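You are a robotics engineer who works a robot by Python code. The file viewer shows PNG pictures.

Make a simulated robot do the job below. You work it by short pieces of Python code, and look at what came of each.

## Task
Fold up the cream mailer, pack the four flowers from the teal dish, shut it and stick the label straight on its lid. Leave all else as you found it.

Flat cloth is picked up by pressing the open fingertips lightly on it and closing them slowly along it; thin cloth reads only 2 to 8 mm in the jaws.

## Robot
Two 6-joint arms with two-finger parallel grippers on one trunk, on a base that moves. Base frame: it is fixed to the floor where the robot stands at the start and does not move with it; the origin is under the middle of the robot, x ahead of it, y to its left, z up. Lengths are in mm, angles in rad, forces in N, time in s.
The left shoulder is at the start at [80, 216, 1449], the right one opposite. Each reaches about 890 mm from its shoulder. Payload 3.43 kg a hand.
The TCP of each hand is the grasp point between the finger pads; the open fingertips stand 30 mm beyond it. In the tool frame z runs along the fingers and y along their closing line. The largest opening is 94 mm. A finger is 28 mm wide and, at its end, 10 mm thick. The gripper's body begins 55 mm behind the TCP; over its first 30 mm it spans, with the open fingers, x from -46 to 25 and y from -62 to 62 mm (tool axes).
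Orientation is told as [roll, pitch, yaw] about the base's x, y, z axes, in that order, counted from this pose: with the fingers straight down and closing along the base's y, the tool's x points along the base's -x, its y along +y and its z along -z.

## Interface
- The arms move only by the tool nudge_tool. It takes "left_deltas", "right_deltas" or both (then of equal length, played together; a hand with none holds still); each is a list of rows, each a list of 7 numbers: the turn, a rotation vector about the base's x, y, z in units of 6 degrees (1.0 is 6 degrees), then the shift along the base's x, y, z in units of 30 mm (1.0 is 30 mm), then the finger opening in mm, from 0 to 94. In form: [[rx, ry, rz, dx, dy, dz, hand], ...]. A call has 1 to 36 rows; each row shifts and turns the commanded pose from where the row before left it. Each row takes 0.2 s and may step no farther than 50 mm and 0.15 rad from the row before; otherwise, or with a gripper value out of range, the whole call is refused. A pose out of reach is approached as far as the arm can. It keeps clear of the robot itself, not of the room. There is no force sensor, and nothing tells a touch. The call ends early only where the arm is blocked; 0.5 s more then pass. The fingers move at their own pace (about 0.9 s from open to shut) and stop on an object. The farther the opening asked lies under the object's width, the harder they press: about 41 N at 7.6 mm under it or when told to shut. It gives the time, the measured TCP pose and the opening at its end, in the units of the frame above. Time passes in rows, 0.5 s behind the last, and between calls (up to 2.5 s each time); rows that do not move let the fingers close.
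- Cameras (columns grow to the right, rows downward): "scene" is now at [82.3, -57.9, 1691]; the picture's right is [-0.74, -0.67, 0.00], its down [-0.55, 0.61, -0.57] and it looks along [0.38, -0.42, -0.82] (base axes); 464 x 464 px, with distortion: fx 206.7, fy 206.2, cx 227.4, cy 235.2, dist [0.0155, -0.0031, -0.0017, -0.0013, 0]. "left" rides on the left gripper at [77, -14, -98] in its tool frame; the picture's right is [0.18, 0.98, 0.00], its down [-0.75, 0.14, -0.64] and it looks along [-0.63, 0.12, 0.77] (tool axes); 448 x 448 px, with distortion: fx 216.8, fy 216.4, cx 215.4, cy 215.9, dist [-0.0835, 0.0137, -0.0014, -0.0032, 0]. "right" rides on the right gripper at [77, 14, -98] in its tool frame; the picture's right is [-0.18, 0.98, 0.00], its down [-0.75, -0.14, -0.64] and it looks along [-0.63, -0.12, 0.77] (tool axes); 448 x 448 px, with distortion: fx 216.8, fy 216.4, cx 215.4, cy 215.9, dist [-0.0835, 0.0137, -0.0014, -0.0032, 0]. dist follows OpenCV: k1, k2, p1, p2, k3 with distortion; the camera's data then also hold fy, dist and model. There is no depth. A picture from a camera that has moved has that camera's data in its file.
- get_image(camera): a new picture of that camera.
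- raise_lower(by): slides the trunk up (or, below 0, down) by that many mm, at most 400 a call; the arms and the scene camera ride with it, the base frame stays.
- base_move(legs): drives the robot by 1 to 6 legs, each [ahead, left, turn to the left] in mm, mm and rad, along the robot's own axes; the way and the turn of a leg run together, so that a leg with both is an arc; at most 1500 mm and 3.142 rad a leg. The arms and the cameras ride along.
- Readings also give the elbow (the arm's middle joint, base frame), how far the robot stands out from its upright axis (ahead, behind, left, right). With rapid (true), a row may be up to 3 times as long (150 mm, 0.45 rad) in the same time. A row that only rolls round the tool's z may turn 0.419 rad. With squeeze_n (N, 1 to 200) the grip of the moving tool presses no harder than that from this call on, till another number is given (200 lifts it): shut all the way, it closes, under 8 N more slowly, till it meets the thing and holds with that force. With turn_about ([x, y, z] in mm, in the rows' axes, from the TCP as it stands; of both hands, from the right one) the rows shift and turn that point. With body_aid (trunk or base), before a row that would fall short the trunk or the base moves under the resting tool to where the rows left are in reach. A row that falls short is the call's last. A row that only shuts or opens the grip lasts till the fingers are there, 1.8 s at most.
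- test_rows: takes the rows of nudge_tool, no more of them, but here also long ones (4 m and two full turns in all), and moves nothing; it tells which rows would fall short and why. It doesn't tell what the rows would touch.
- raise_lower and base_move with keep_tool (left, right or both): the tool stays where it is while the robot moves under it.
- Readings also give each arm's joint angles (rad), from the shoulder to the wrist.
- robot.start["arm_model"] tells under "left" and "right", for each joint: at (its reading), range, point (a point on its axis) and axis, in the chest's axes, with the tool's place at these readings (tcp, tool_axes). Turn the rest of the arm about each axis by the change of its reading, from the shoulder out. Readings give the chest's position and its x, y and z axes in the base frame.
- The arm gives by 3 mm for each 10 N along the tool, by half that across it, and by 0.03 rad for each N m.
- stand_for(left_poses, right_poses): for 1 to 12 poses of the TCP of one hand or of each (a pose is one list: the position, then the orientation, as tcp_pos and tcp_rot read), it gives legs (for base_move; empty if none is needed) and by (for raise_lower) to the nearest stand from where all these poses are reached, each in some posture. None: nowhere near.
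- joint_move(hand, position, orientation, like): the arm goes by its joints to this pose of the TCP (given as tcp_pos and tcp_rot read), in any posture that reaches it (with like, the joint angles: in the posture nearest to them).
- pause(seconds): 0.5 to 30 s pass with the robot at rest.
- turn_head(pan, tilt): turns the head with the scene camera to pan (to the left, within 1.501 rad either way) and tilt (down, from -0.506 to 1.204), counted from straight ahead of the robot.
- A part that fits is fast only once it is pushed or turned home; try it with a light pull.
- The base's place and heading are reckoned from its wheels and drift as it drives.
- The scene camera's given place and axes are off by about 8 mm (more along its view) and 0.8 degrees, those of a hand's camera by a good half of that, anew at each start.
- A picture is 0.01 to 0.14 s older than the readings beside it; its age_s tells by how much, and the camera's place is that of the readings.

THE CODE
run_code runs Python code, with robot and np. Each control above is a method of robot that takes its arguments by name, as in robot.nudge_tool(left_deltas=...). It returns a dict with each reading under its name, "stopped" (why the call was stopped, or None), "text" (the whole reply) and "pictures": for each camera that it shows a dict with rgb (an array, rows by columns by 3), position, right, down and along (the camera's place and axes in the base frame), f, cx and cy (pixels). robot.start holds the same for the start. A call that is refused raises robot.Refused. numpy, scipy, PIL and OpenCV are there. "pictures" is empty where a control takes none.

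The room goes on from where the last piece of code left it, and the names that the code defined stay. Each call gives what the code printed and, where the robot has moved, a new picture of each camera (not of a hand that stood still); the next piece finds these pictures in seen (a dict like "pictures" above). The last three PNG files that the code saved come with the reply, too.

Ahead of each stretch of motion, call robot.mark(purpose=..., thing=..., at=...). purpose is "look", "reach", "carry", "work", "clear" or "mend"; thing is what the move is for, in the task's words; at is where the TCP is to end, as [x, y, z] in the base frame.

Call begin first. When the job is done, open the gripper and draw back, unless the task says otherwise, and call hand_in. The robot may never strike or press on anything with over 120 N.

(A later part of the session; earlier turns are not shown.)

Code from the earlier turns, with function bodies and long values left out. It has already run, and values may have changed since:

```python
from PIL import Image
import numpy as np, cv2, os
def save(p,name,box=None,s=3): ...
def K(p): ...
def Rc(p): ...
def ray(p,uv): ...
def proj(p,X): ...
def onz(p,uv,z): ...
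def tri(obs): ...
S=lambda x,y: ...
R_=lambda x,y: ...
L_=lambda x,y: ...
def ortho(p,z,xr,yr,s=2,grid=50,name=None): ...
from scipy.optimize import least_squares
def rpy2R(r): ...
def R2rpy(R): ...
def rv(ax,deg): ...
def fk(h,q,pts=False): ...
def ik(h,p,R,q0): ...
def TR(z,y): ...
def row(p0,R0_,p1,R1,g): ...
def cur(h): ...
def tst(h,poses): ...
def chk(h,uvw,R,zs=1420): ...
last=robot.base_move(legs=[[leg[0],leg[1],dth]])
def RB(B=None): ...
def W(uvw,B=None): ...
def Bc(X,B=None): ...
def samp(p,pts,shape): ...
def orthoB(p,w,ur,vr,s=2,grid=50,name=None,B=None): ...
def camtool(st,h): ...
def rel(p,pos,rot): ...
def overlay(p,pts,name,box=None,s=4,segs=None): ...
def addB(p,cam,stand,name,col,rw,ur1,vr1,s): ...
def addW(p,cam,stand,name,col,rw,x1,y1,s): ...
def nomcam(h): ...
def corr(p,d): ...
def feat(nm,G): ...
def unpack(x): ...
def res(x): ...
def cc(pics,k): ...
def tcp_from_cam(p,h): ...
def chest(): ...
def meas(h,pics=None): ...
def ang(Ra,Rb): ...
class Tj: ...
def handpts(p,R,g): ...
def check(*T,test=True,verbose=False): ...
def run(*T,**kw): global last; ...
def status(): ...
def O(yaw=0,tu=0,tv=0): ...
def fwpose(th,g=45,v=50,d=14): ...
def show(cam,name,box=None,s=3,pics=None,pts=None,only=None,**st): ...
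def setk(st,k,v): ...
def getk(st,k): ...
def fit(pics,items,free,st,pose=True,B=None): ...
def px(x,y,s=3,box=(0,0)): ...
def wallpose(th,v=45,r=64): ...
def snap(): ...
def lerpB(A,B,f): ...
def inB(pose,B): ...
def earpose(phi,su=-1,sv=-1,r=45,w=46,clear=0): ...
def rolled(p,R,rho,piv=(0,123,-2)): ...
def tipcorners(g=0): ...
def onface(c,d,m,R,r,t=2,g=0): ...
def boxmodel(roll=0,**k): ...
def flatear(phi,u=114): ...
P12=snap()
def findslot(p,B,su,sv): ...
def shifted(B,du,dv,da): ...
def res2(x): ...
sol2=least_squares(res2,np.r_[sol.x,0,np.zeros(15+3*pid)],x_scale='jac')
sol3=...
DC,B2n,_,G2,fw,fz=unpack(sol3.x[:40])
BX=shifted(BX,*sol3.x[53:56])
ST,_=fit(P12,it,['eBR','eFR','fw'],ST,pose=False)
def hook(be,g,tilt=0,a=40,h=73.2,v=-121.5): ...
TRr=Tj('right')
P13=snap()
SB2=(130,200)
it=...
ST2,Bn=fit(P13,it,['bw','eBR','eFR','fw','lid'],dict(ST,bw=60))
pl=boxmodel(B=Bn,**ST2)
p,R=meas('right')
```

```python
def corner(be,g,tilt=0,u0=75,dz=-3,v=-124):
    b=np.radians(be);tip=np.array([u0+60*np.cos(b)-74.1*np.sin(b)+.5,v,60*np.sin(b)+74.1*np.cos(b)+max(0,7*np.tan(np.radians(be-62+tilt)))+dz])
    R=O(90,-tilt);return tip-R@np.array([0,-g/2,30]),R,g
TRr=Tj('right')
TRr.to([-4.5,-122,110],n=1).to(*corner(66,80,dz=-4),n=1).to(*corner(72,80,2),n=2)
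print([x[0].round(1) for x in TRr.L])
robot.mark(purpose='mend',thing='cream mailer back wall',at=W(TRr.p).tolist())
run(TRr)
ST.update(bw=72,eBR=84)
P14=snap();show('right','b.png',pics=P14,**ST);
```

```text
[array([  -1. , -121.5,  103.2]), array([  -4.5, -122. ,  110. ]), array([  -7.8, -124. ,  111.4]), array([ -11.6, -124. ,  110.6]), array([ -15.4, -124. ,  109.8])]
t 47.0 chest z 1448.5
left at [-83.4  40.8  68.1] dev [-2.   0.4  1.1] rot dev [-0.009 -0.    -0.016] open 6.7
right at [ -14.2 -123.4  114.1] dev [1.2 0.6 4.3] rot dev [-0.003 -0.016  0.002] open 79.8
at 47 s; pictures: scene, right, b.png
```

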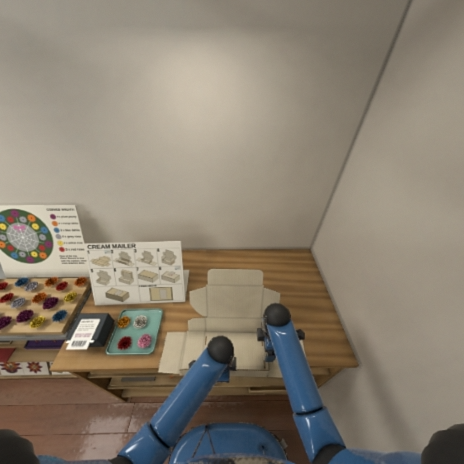

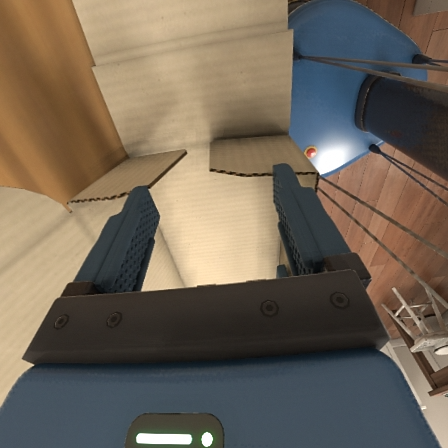

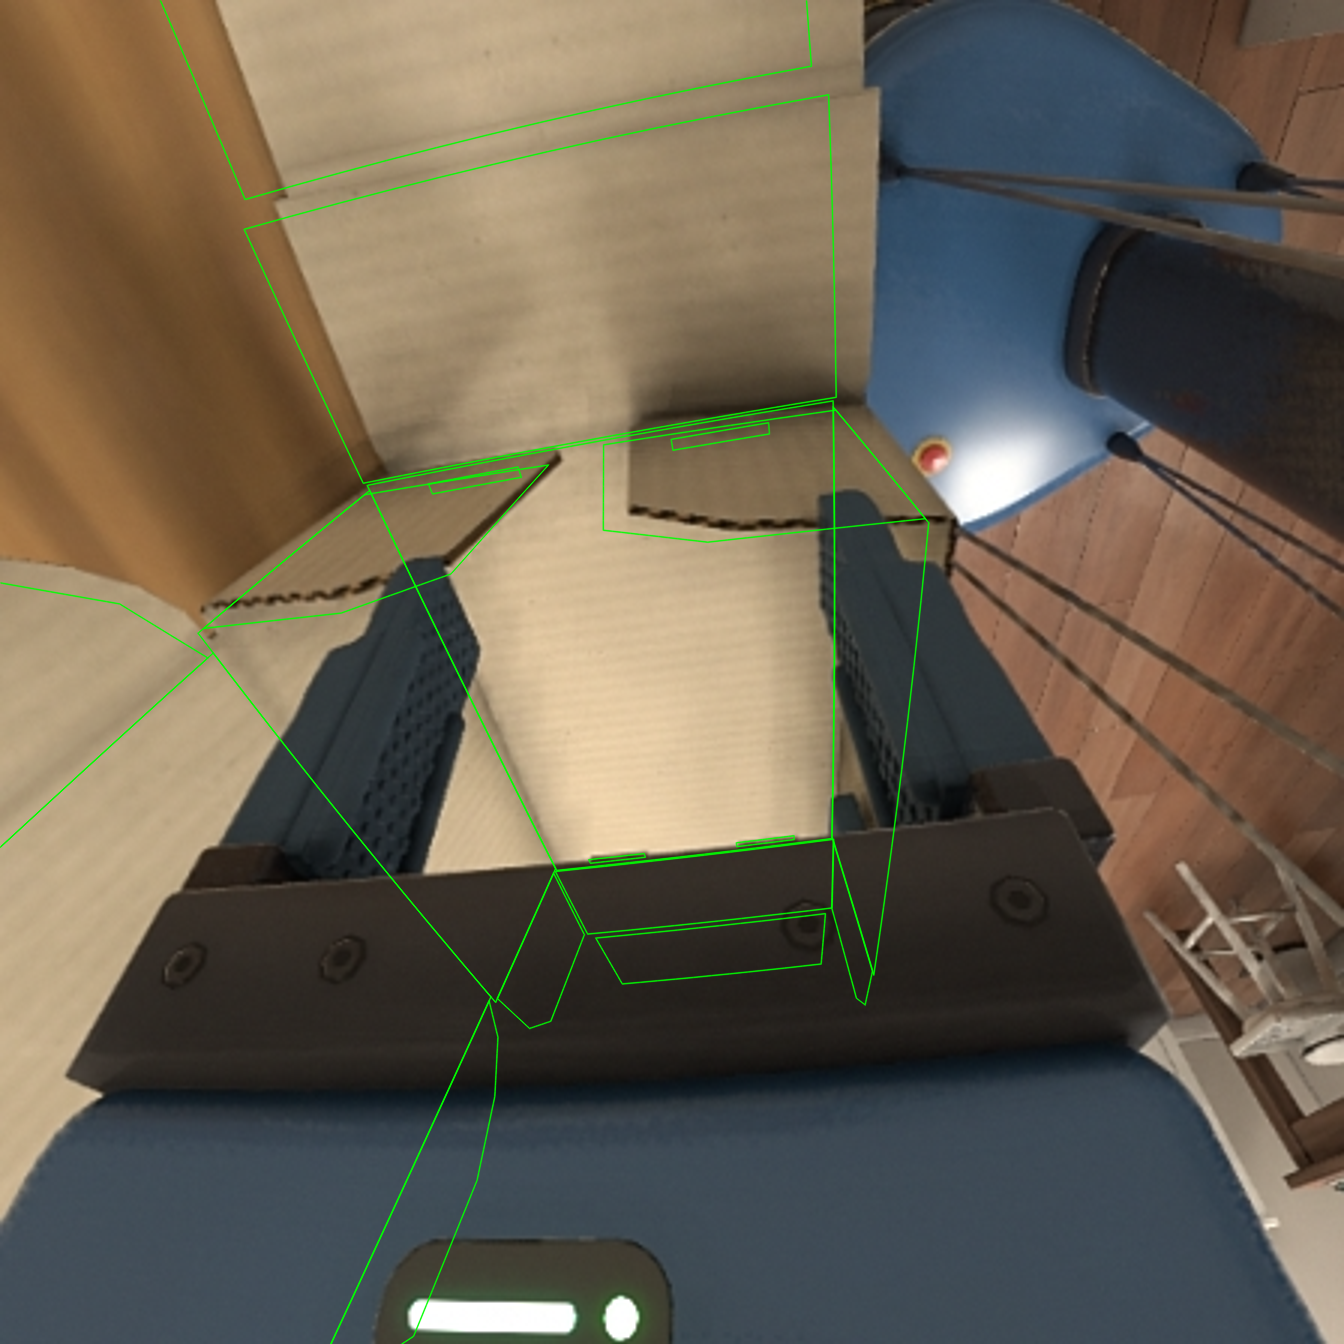

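```python
it=[('right',px(276,203),'oR',2),('right',px(879,88),'oR',1),('right',px(953,522),'fw',1),('right',px(630,510),'eFR',2),('right',px(560,456),'eBR',1),('right',px(500,513),'eBR',(1,2)),('right',px(202,609),'eBR',4),('right',px(385,472),'oR',3),('right',px(867,404),'oR',0)]
for su in(1,-1):
    uv=findslot(cc(P14,'left'),Bn,su,1);print(uv)
it+=[('left',px(801,170),'slot-1L',2),('left',px(1222,326),'slot1L',1)] if False else []
ST2,Bn=fit(P14,it,['bw','eBR','eFR','fw'],dict(ST,bw=67))
pl=boxmodel(B=Bn,**ST2);print(Bc(pl['eBR'],Bn).round(1),Bc(pl['eFR'],Bn).round(1))
p,R=meas('right',P14);print(Bc(p+(np.array([[0,y,30] for y in(-49,-40,40,49)])@R.T),Bn).round(1))
show('right','b.png',pics=P14,B=Bn,**ST2);show('left','a.png',pics=P14,B=Bn,**ST2);
```

```text
[391.077  99.13 ]
[286.749  66.351]
shift [-6.6 -1.2  0. ] turn -1.6 {'fw': np.float64(90.5), 'eFR': np.float64(86.6), 'eBR': np.float64(81.6), 'bw': np.float64(64.7)} res [ 0.4  0.3 -1.   1.   0.3  0.1 -0.4  0.   0.3  0.6 -0.7  0.5 -0.8  0.2 -1.3 -0.1 -3. ]
[[  80.3 -120.     2.7]
 [  14.1 -130.8   35.1]
 [  38.  -130.8   85.7]
 [  65.4 -127.3   87.1]
 [ 111.4 -120.    68.7]] [[ -79.  -120.     3. ]
 [  -4.6 -124.4    3.3]
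 [  -4.1 -124.4   59.3]
 [ -28.4 -122.9   72.5]
 [ -78.3 -120.    76. ]]
[[  43.9 -120.4   83.6]
 [  34.9 -120.7   83.7]
 [ -45.  -123.1   85.2]
 [ -54.  -123.4   85.4]]
at 47 s; pictures: b.png, a.png
```

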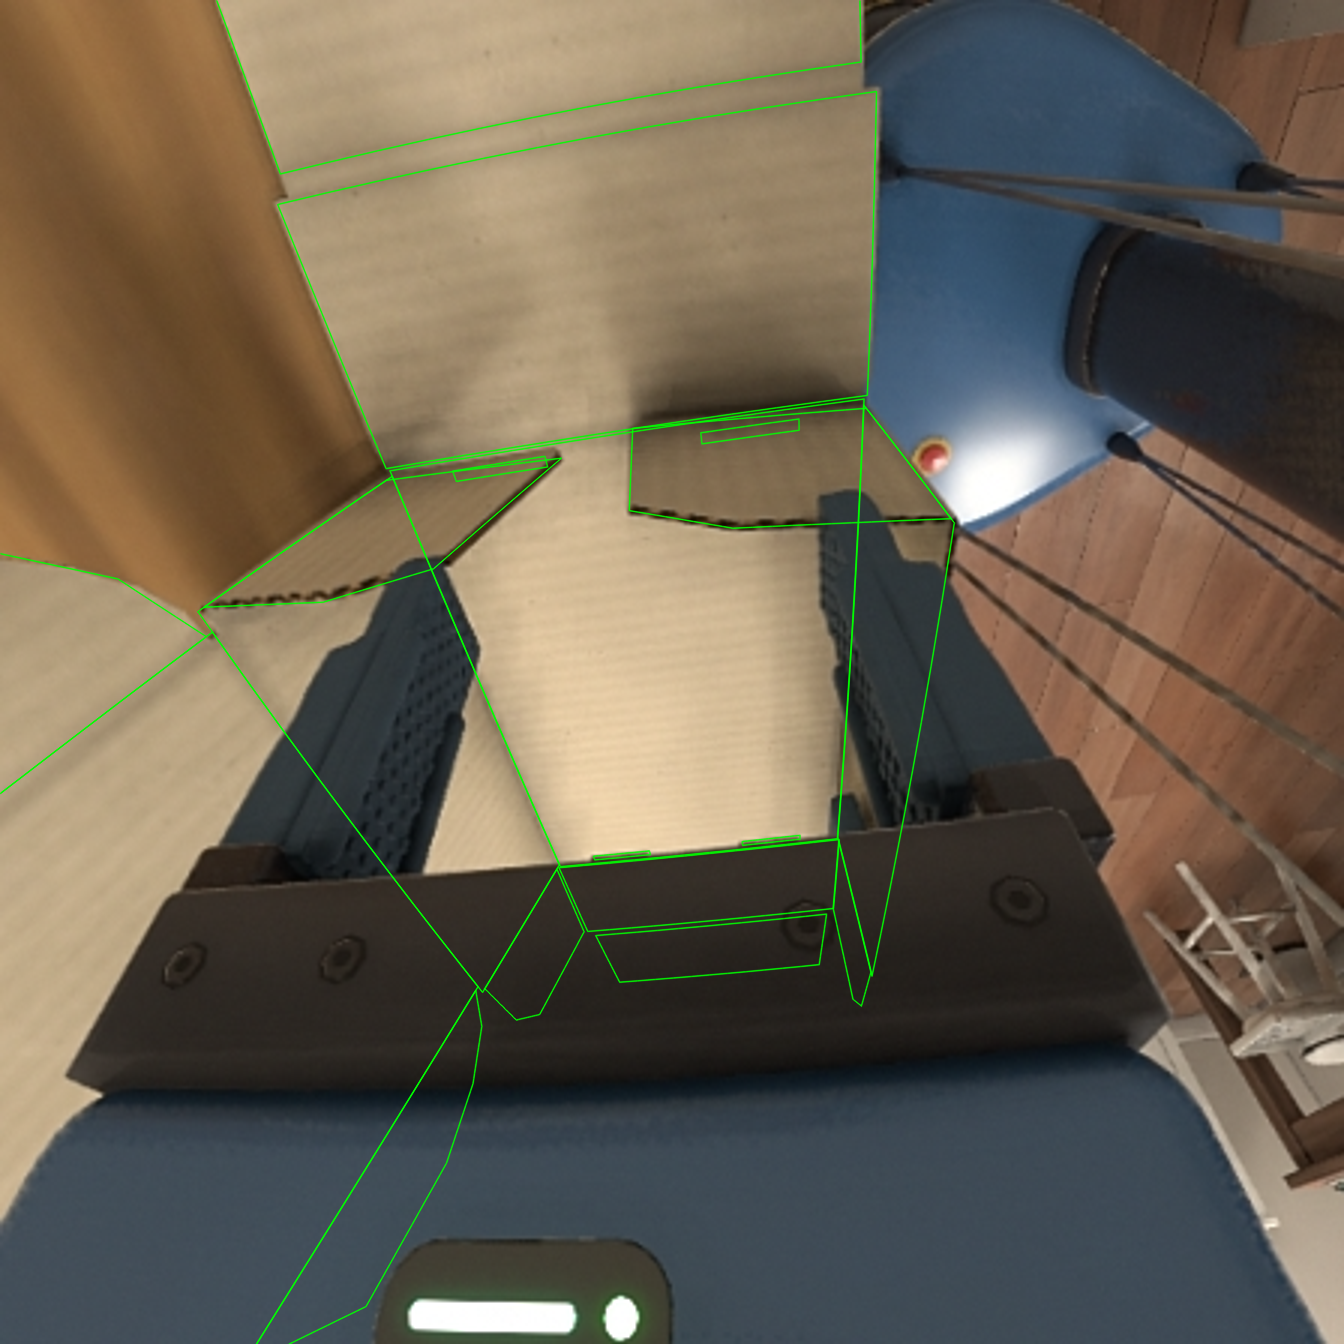

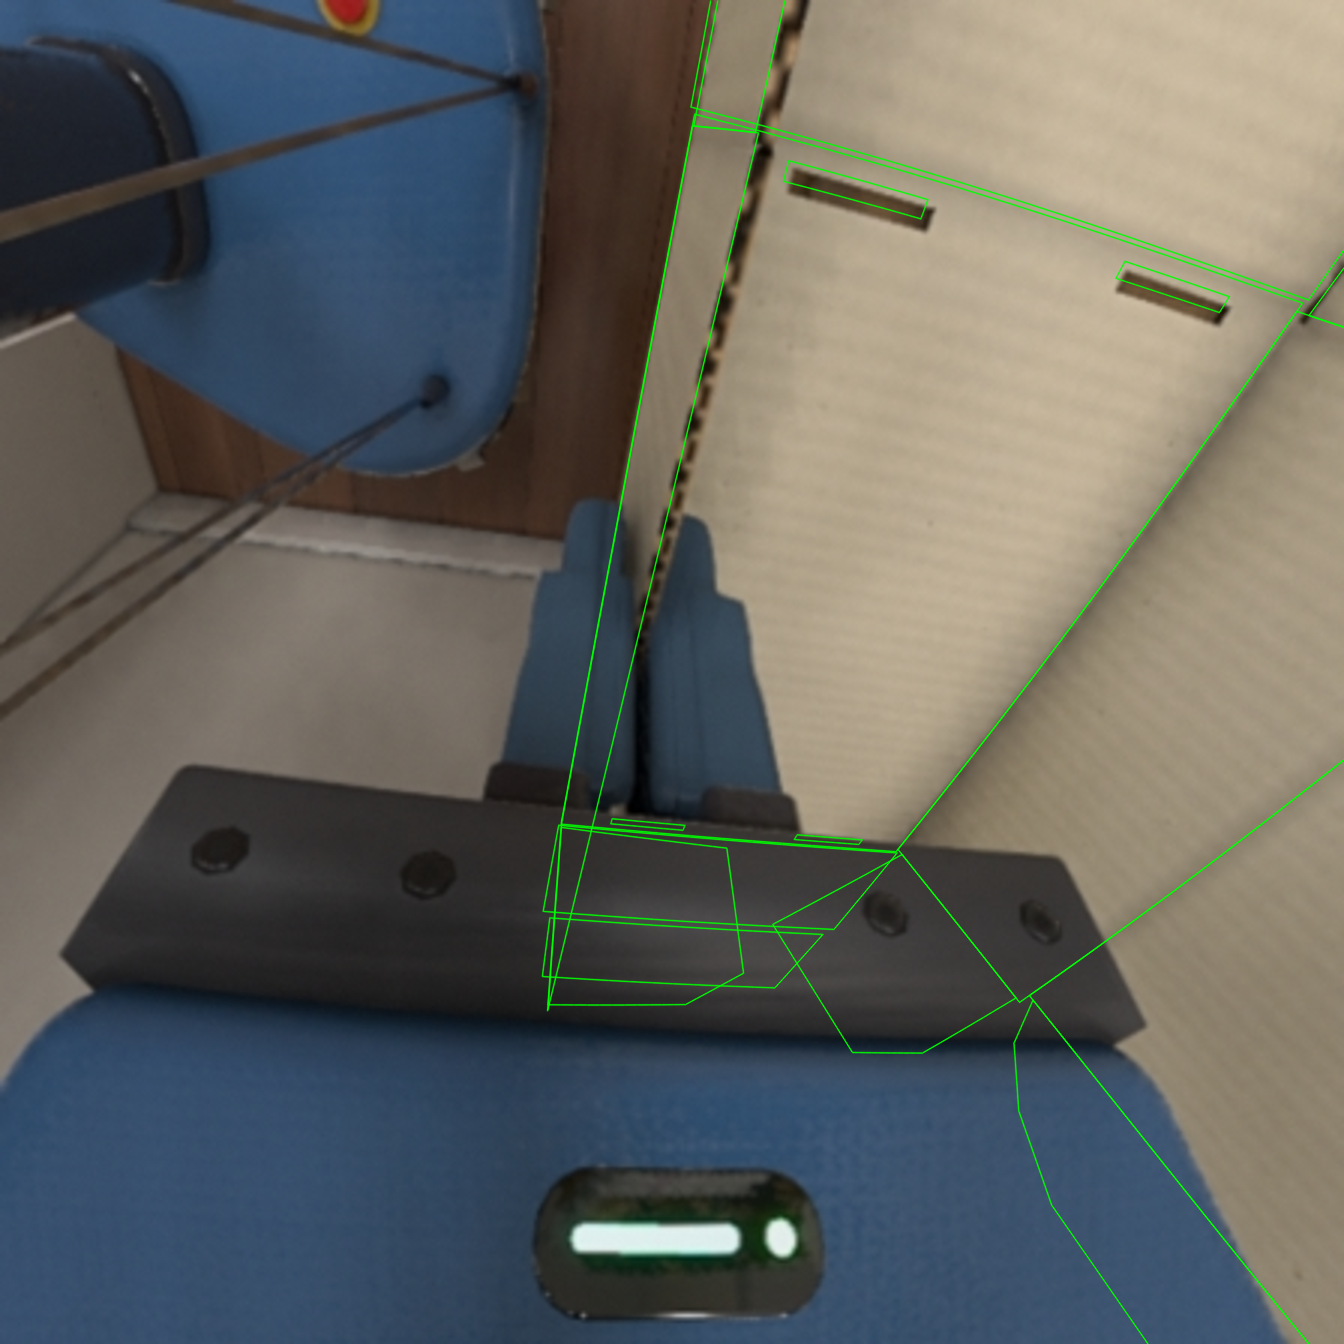

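```python
BX=shifted(Bn,0.5,-0.6,0)
def corner(be,g,tilt=0,dz=-3,v=-124):
    b=np.radians(be);rl=4.5*np.radians(be-65+tilt);a=74-rl*.883;h=64.9+rl*.47
    C=np.array([79+h*np.cos(b)-a*np.sin(b),v,h*np.sin(b)+a*np.cos(b)+dz])
    R=O(90,-tilt);return C-R@np.array([0,-g/2-4.5,23.5]),R,g
TRr=Tj('right');print(TRr.p,corner(65,80,2)[0])
for be,g,tl in zip((67,70,73,76,79,82,85,88,91,92),(84,89,94,94,94,94,94,94,90,86),(3,5,7,8,9,9,8,5,2,0)):
    TRr.to(*corner(be,g,tl),n=1);p,R,g=TRr.L[-1];print(be,(p+R@[0,g/2,30]).round(1),(p+R@[0,g/2+9,30]).round(1),(p+R@[0,-g/2,30]).round(1))
check(TRr,test=False)
robot.mark(purpose='work',thing='cream mailer back wall',at=W(TRr.p).tolist())
run(TRr)
ST.update(bw=91,eBR=84,fw=90)
P15=snap();show('right','b.png',pics=P15,**ST);show('left','a.png',pics=P15,**ST);
```

```text
[  -5.874 -122.35   109.827] [  -4.135 -124.     112.14 ]
67 [ -52.1 -124.    83.8] [ -61.1 -124.    84.3] [  31.8 -124.    79.4]
70 [ -61.3 -124.    85.1] [ -70.2 -124.    85.9] [  27.4 -124.    77.3]
73 [ -70.2 -124.    86.5] [ -79.1 -124.    87.6] [  23.1 -124.    75. ]
76 [ -74.1 -124.    85.5] [ -83.  -124.    86.8] [  19.  -124.    72.4]
79 [ -77.8 -124.    84.3] [ -86.7 -124.    85.8] [  15.  -124.    69.6]
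82 [ -81.6 -124.    81.3] [ -90.5 -124.    82.7] [  11.2 -124.    66.6]
85 [ -85.5 -124.    76.2] [ -94.4 -124.    77.5] [   7.6 -124.    63.2]
88 [ -89.4 -124.    67.5] [ -98.4 -124.    68.3] [   4.2 -124.    59.3]
91 [ -88.9 -124.    58.5] [ -97.9 -124.    58.8] [   1.1 -124.    55.3]
92 [ -85.9 -124.    53.8] [ -94.9 -124.    53.8] [   0.1 -124.    53.8]
rows 10
right ik err 0.0 maxdq 0.07 q6 -1.92..-1.70 q7 -1.35..-1.30 elbow min 1.83 step 8 0.052  minv(wrist/elbow) -211 low 53.8
hand gap 70 at row 8
t 49.5 chest z 1448.6
left at [-77.5  40.5  68.4] dev [-1.   0.4  1.4] rot dev [-0.005 -0.003 -0.004] open 6.7
right at [ -42.  -123.9   87.5] dev [0.9 0.1 3.6] rot dev [-0.003 -0.005  0.004] open 85.6
at 49 s; pictures: scene, right, b.png, a.png
```

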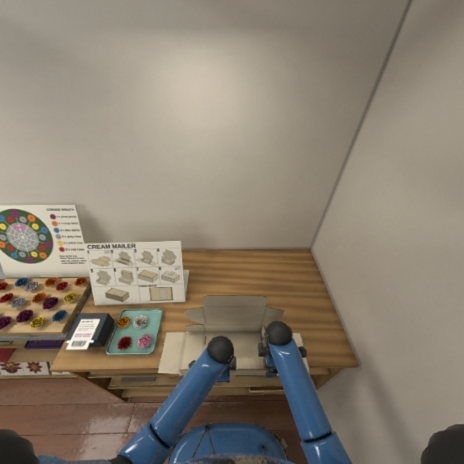

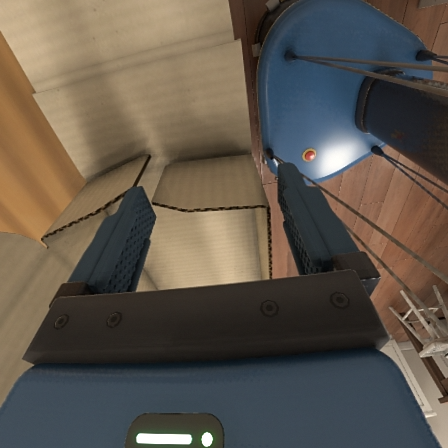

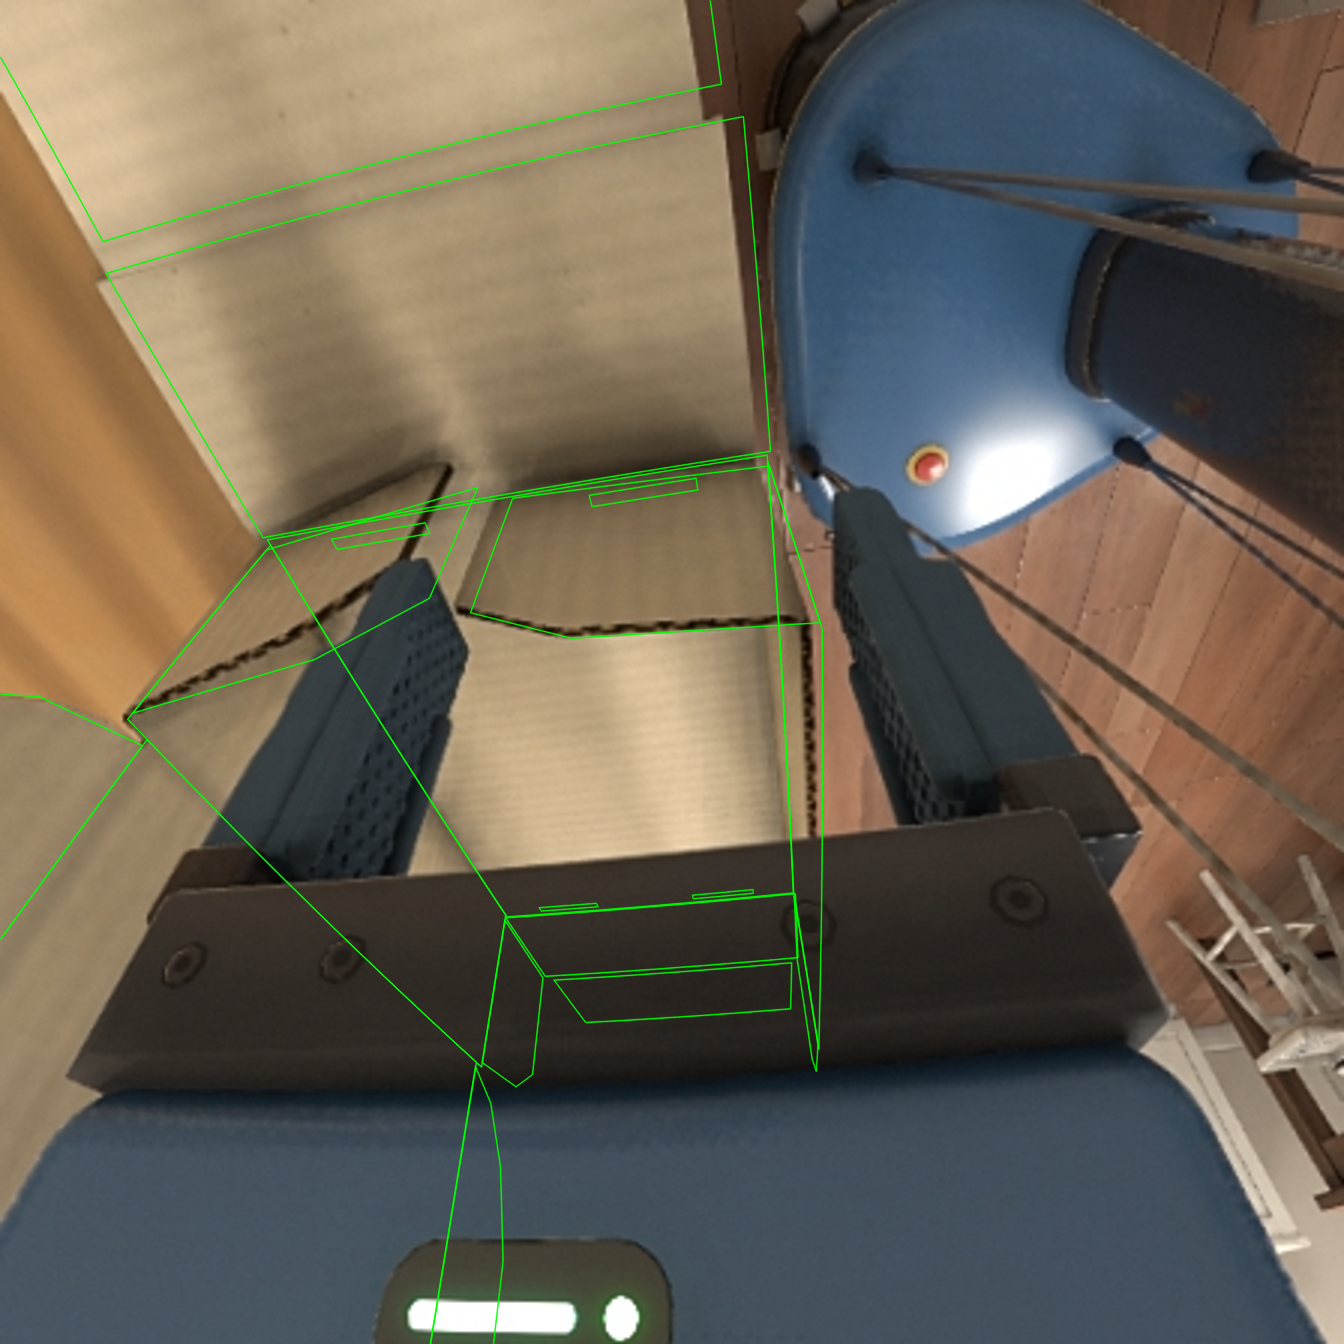

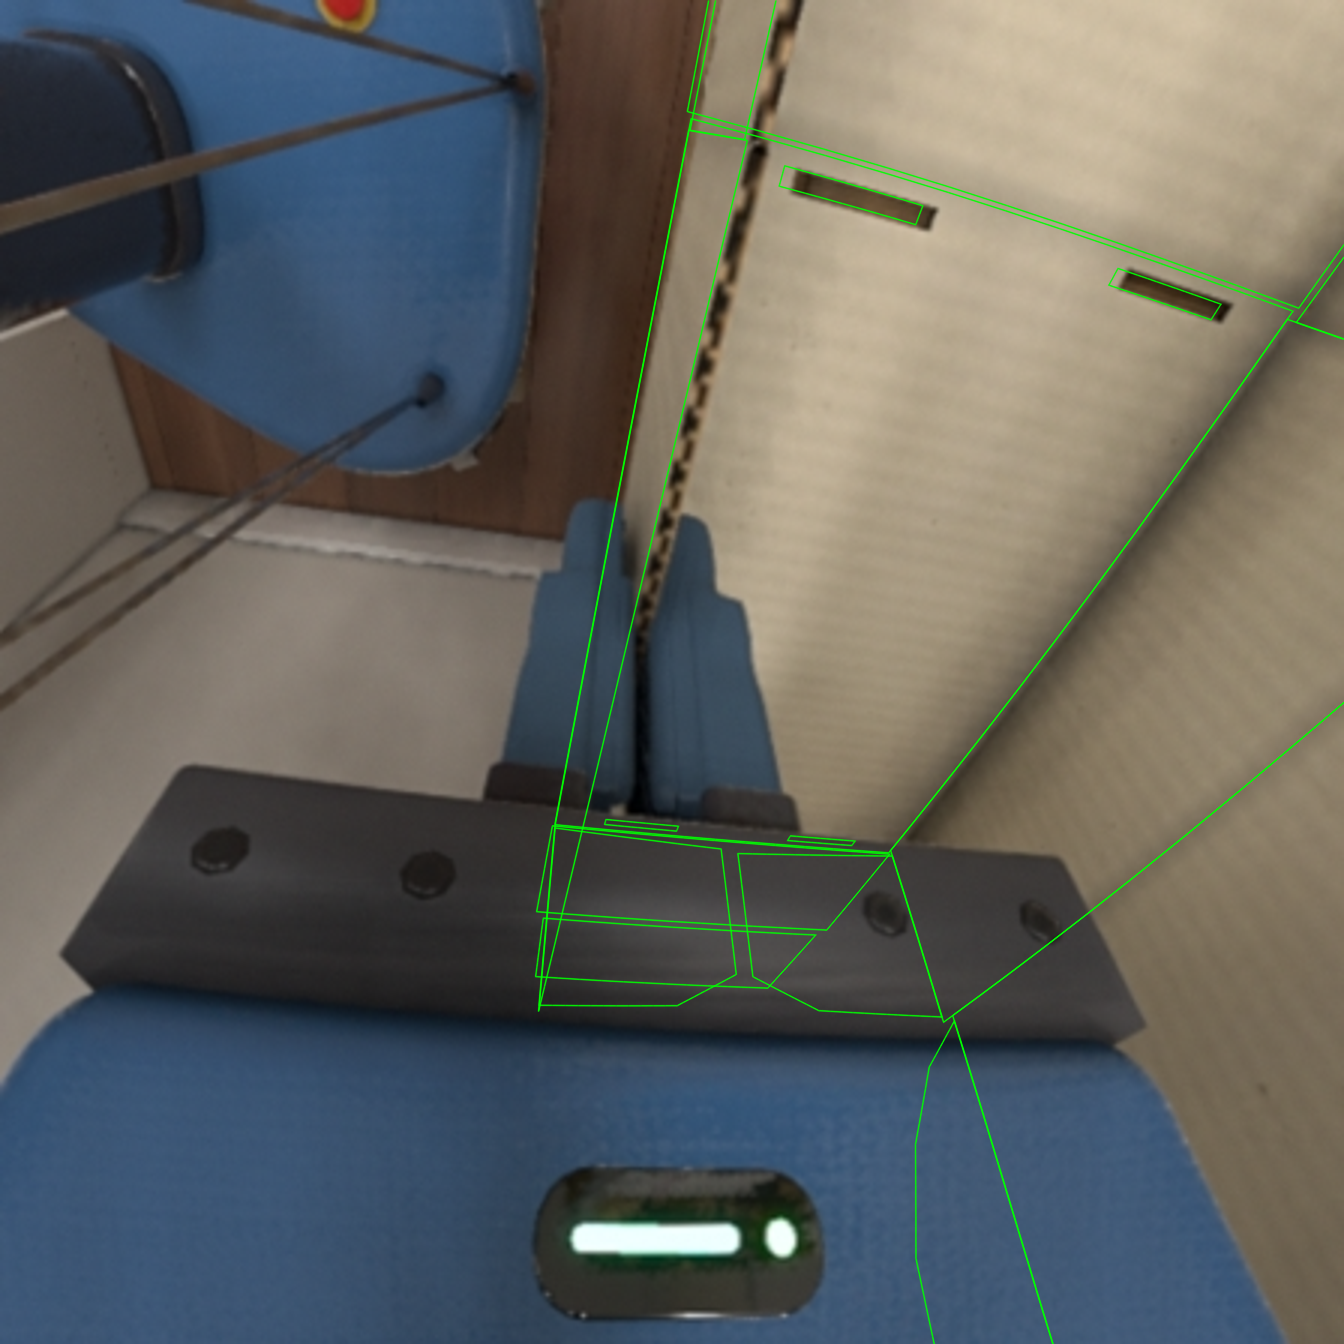

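```python
it=[('right',px(97,283),'oR',2),('right',px(723,119),'oR',1),('right',px(806,621),'fw',1),('right',px(459,608),'eFR',2),('right',px(450,464),'eBR',1),('right',px(425,520),'eBR',(1,2)),('right',px(128,717),'eBR',4),('right',px(300,628),'eBR',(3,4)),('right',px(262,540),'oR',3),('right',px(757,455),'oR',0),
('left',px(796,169),'slot-1L',2),('left',px(928,230),'slot-1L',0),('left',px(1130,267),'slot1L',3),('left',px(1221,323),'slot1L',1)]
ST2,Bn=fit(P15,it,['bw','eBR','eFR','fw'],ST)
pl=boxmodel(B=Bn,**ST2);print(Bc(pl['eBR'],Bn).round(1),Bc(pl['eFR'],Bn).round(1))
p,R=meas('right',P15);print(Bc(p+(np.array([[x,y,30] for x in(14,-14) for y in(-52,-43,43,52)])@R.T),Bn).round(1))
show('right','b.png',(20,110,320,280),5,pics=P15,B=Bn,**ST2);save(P15['right'],'a.png',(80,140,200,240),10)
```

```text
shift [3.3 0.4 0. ] turn 0.2 {'fw': np.float64(89.3), 'eFR': np.float64(85.6), 'eBR': np.float64(77.3), 'bw': np.float64(92.3)} res [-1.  -1.   0.4  0.3  0.4  3.2 -1.8  0.3  0.7 -0.8 -0.6 -0.2 -0.5  1.8 -2.8  0.3 -0.1 -0.7  0.3 -0.3 -0.4 -1.2 -0.7  0.7 -0.2 -1.1]
[[  78.9 -120.     3. ]
 [   6.2 -136.4    1. ]
 [   3.9 -136.4   57. ]
 [  27.3 -131.    70.9]
 [  75.9 -120.    75.9]] [[ -79.  -120.     3. ]
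 [  -4.8 -125.7    4.9]
 [  -5.5 -125.7   60.9]
 [ -30.1 -123.8   73.6]
 [ -79.9 -120.    76. ]]
[[   6.1 -138.    57.3]
 [  -2.9 -138.    57.3]
 [ -88.9 -138.    56.8]
 [ -97.9 -138.    56.8]
 [   6.1 -110.    57.2]
 [  -2.9 -110.    57.2]
 [ -88.9 -110.    56.8]
 [ -97.9 -110.    56.7]]
at 49 s; pictures: b.png, a.png
```

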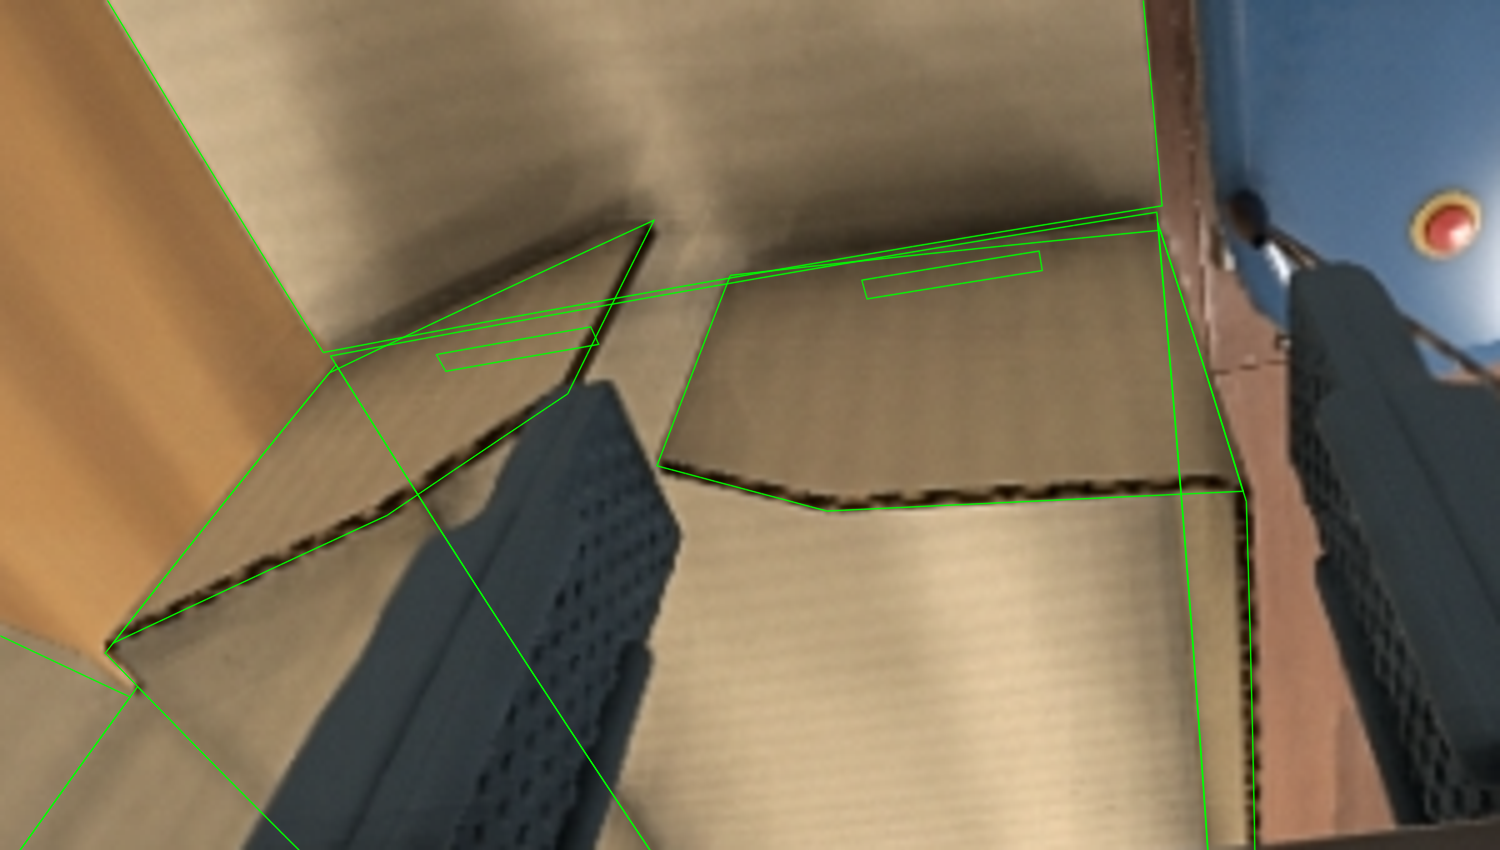

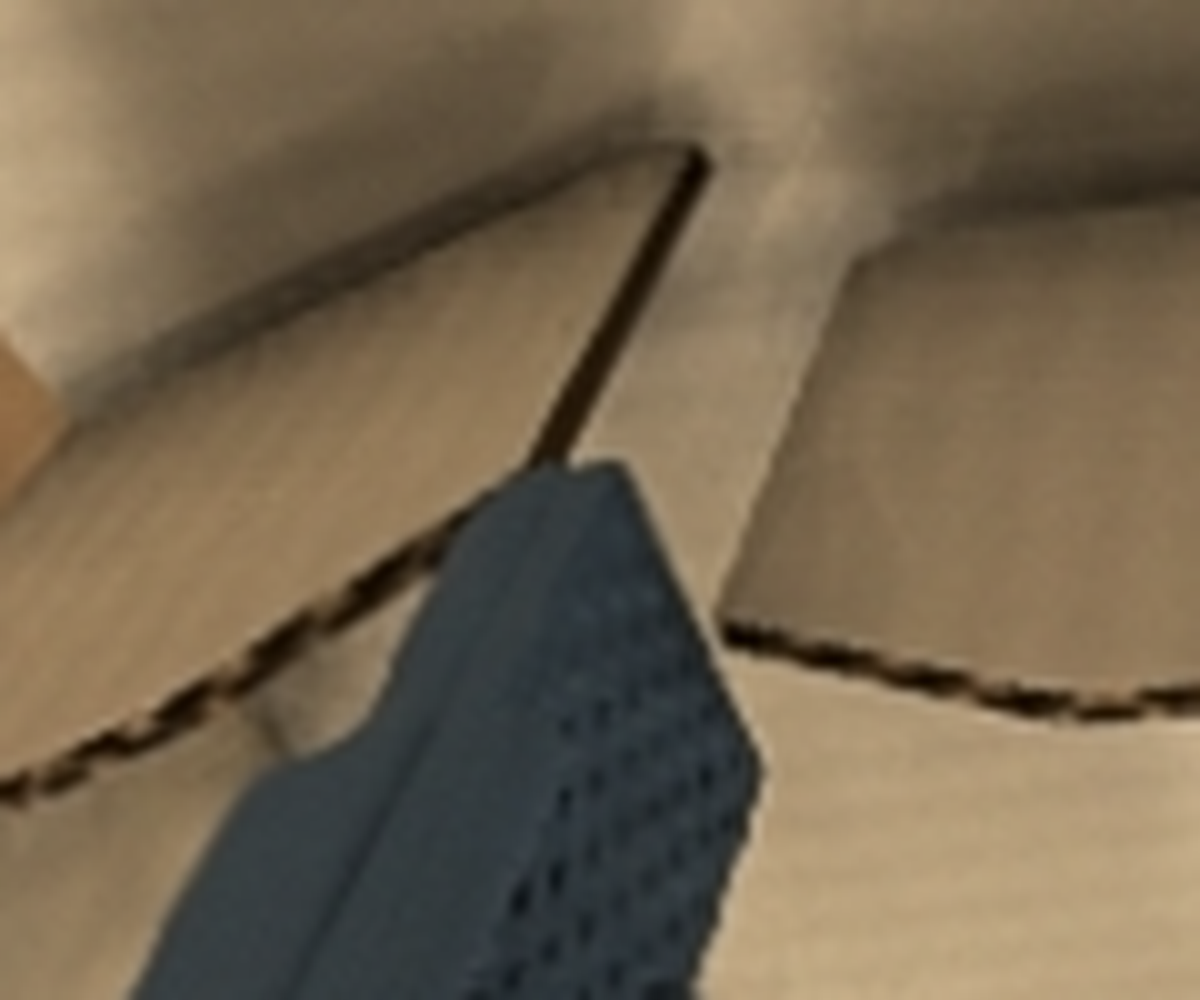

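```python
ims=[seen['right']['rgb'],P15['right']['rgb']];ts=[]
for i in range(3):
    for j in range(3): r=robot.get_image(camera='right')
    ims.append(r['pictures']['right']['rgb']);ts.append(r.get('t'))
print(ts)
def sh(a,b,box):
    f=lambda im:cv2.cvtColor(im[box[1]:box[3],box[0]:box[2]],cv2.COLOR_RGB2GRAY).astype(np.float32)
    return cv2.findTransformECC(f(a),f(b),np.eye(2,3,dtype=np.float32),cv2.MOTION_TRANSLATION)[1][:,2]
for im in ims[1:]: print(sh(ims[0],im,(130,148,160,182)),sh(ims[0],im,(225,25,255,55)))
Image.fromarray(np.hstack([cv2.resize(im[140:240,100:170],None,fx=5,fy=5,interpolation=cv2.INTER_CUBIC) for im in (ims[0],ims[1],ims[-1])])).save('a.png')
```

```text
[None, None, None]
[-0.021  0.005] [-0.022 -0.007]
[-0.028  0.005] [-0.012  0.021]
[-0.017  0.017] [-0.019 -0.015]
[-0.004  0.012] [-0.012  0.022]
at 49 s; pictures: a.png
```

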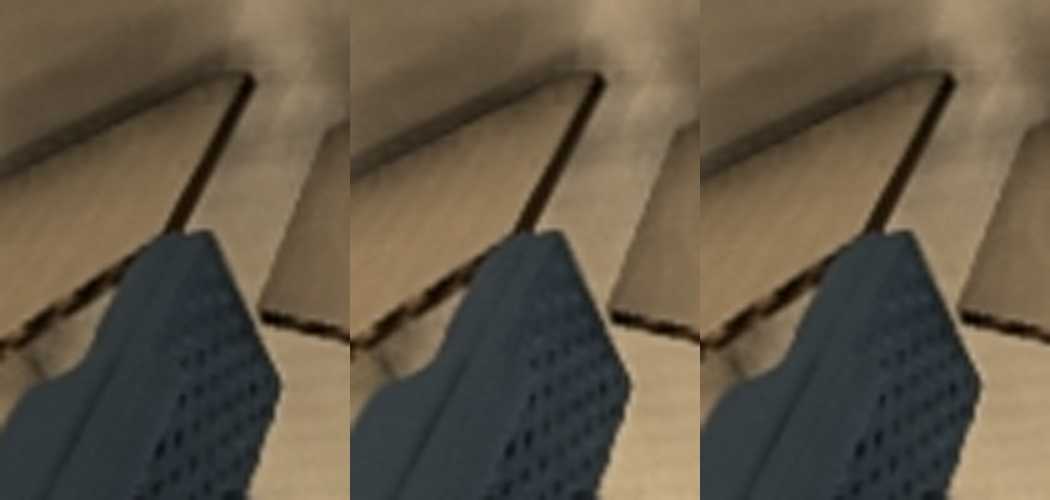

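```python
TRr=Tj('right')
for be,g,tl,dz in zip((90,86,82,77,70,62,53,44,36),(94,94,94,94,90,86,86,86,86),(2,7,9,9,7,4,2,0,0),(-2,-1,-1,-1,0,1,2,3,4)):
    p,R,g=corner(be,g,tl,dz);TRr.to(p+[1.5,0,0],R,g,n=1);print(be,(p+R@[0,g/2,30]).round(1),(p+R@[0,-g/2,30]).round(1))
check(TRr,test=False)
BX=Bn
robot.mark(purpose='mend',thing='cream mailer back wall',at=W(TRr.p).tolist())
for i,x in enumerate(TRr.L): TRr.L[i]=inB(x[:2],shifted(Bn,-3.3,-.4,-.2))+(x[2],)
d=Tj('right').L[0];print(d[0],TRr.L[0][0]);TRr.L[0]=d
run(TRr)
ST.update(bw=38,eBR=85,fw=89.3)
P16=snap();show('right','b.png',pics=P16,**ST);
```

```text
90 [ -91.8 -124.    60.8] [   2.1 -124.    57.6]
86 [ -86.8 -124.    75.4] [   6.5 -124.    63.9]
82 [ -81.6 -124.    83.3] [  11.2 -124.    68.6]
77 [ -75.2 -124.    88.3] [  17.6 -124.    73.6]
70 [ -62.  -124.    91.5] [  27.3 -124.    80.5]
62 [ -46.5 -124.    92.9] [  39.3 -124.    86.9]
53 [ -32.5 -124.    95.2] [  53.5 -124.    92.1]
44 [ -17.8 -124.    95.3] [  68.2 -124.    95.3]
36 [  -4.5 -124.    96.5] [  81.5 -124.    96.5]
rows 9
right ik err 0.0 maxdq 0.12 q6 -1.94..-1.70 q7 -1.36..-1.30 elbow min 1.80 step 14 0.087  minv(wrist/elbow) -211 low 53.8
hand gap 71 at row 1
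[ -46.657 -124.161   83.839] [ -46.616 -124.25    83.839]
t 51.7 chest z 1448.7
left at [-80.9  40.4  68.8] dev [-1.3  0.3  1.8] rot dev [-0.005 -0.003 -0.001] open 6.7
right at [  36.8 -125.2  127.5] dev [ 0.6 -0.6  1. ] rot dev [ 0.001 -0.001 -0.   ] open 85.6
at 52 s; pictures: scene, right, b.png
```

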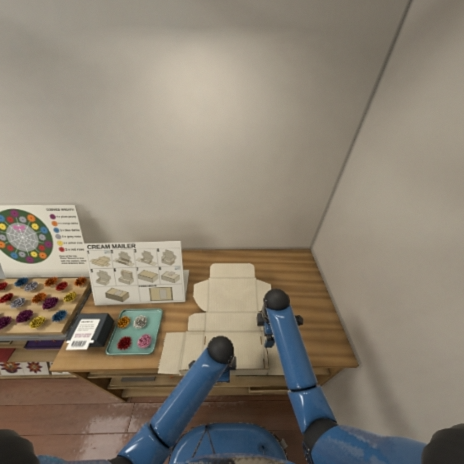

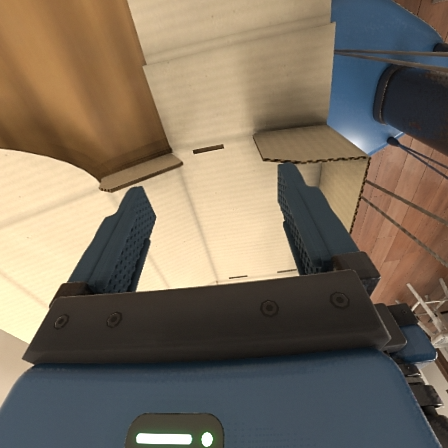

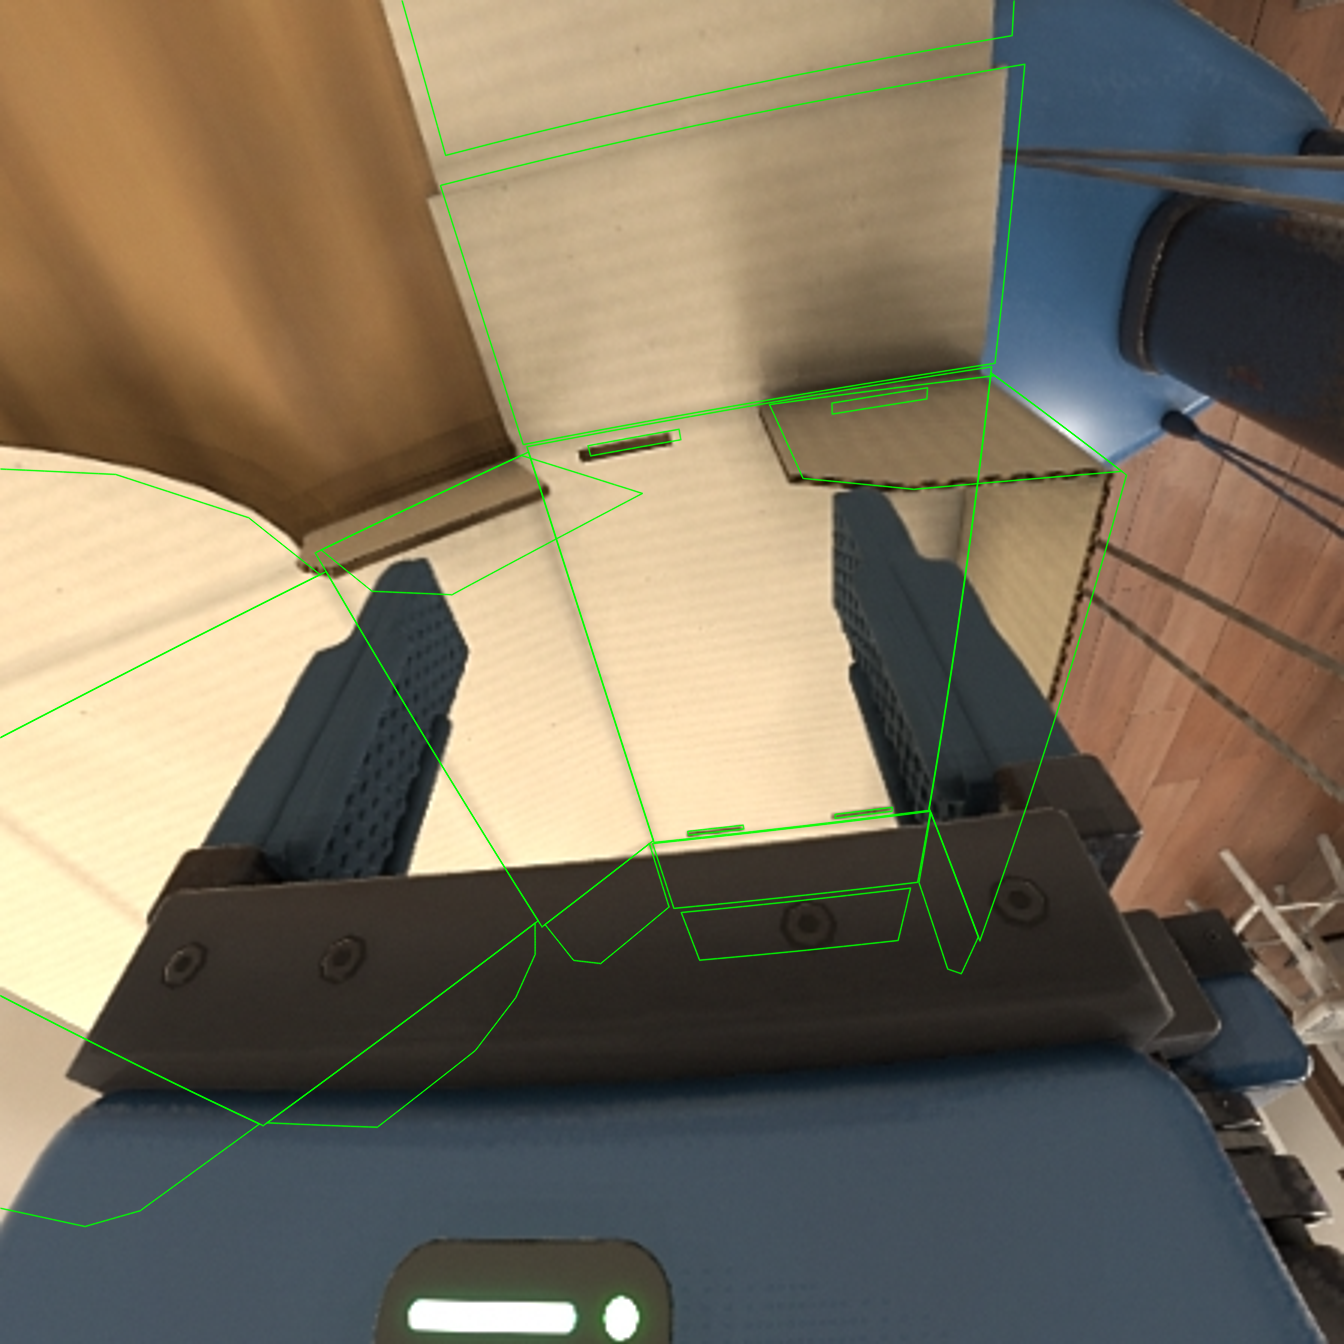

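```python
it=[('right',px(429,201),'oR',2),('right',px(1006,69),'oR',1),('right',px(1110,474),'fw',1),('right',px(793,481),'eFR',2),('right',px(548,489),'eBR',1),('right',px(333,574),'eBR',2),('right',px(517,451),'oR',3),('right',px(985,366),'oR',0),('right',px(100,644),'dR',(0,5))]
for su in(1,-1):
    uv=findslot(cc(P16,'left'),BX,su,1)
    it+=[('left',uv,'slot%dL'%su,(0,2)),('left',uv,'slot%dL'%su,(1,3))]
ST,Bn=fit(P16,it,['bw','eBR','eFR','fw'],dict(ST,bw=8))
show('right','b.png',pics=P16,B=Bn,**ST);show('scene','c.png',(130,200,380,420),5,pics=P16,B=Bn,**ST);
```

```text
shift [1.3 1.3 0. ] turn 0.9 {'fw': np.float64(89.3), 'eFR': np.float64(86.8), 'eBR': np.float64(76.5), 'bw': np.float64(23.0)} res [-0.3 -0.6  0.3 -0.8  1.   0.8 -0.9  0.   0.8  0.2 -0.6 -0.1 -0.3  0.6 -0.2 -0.6 -0.   0.5 -0.6 -0.2  0.2]
at 52 s; pictures: b.png, c.png
```

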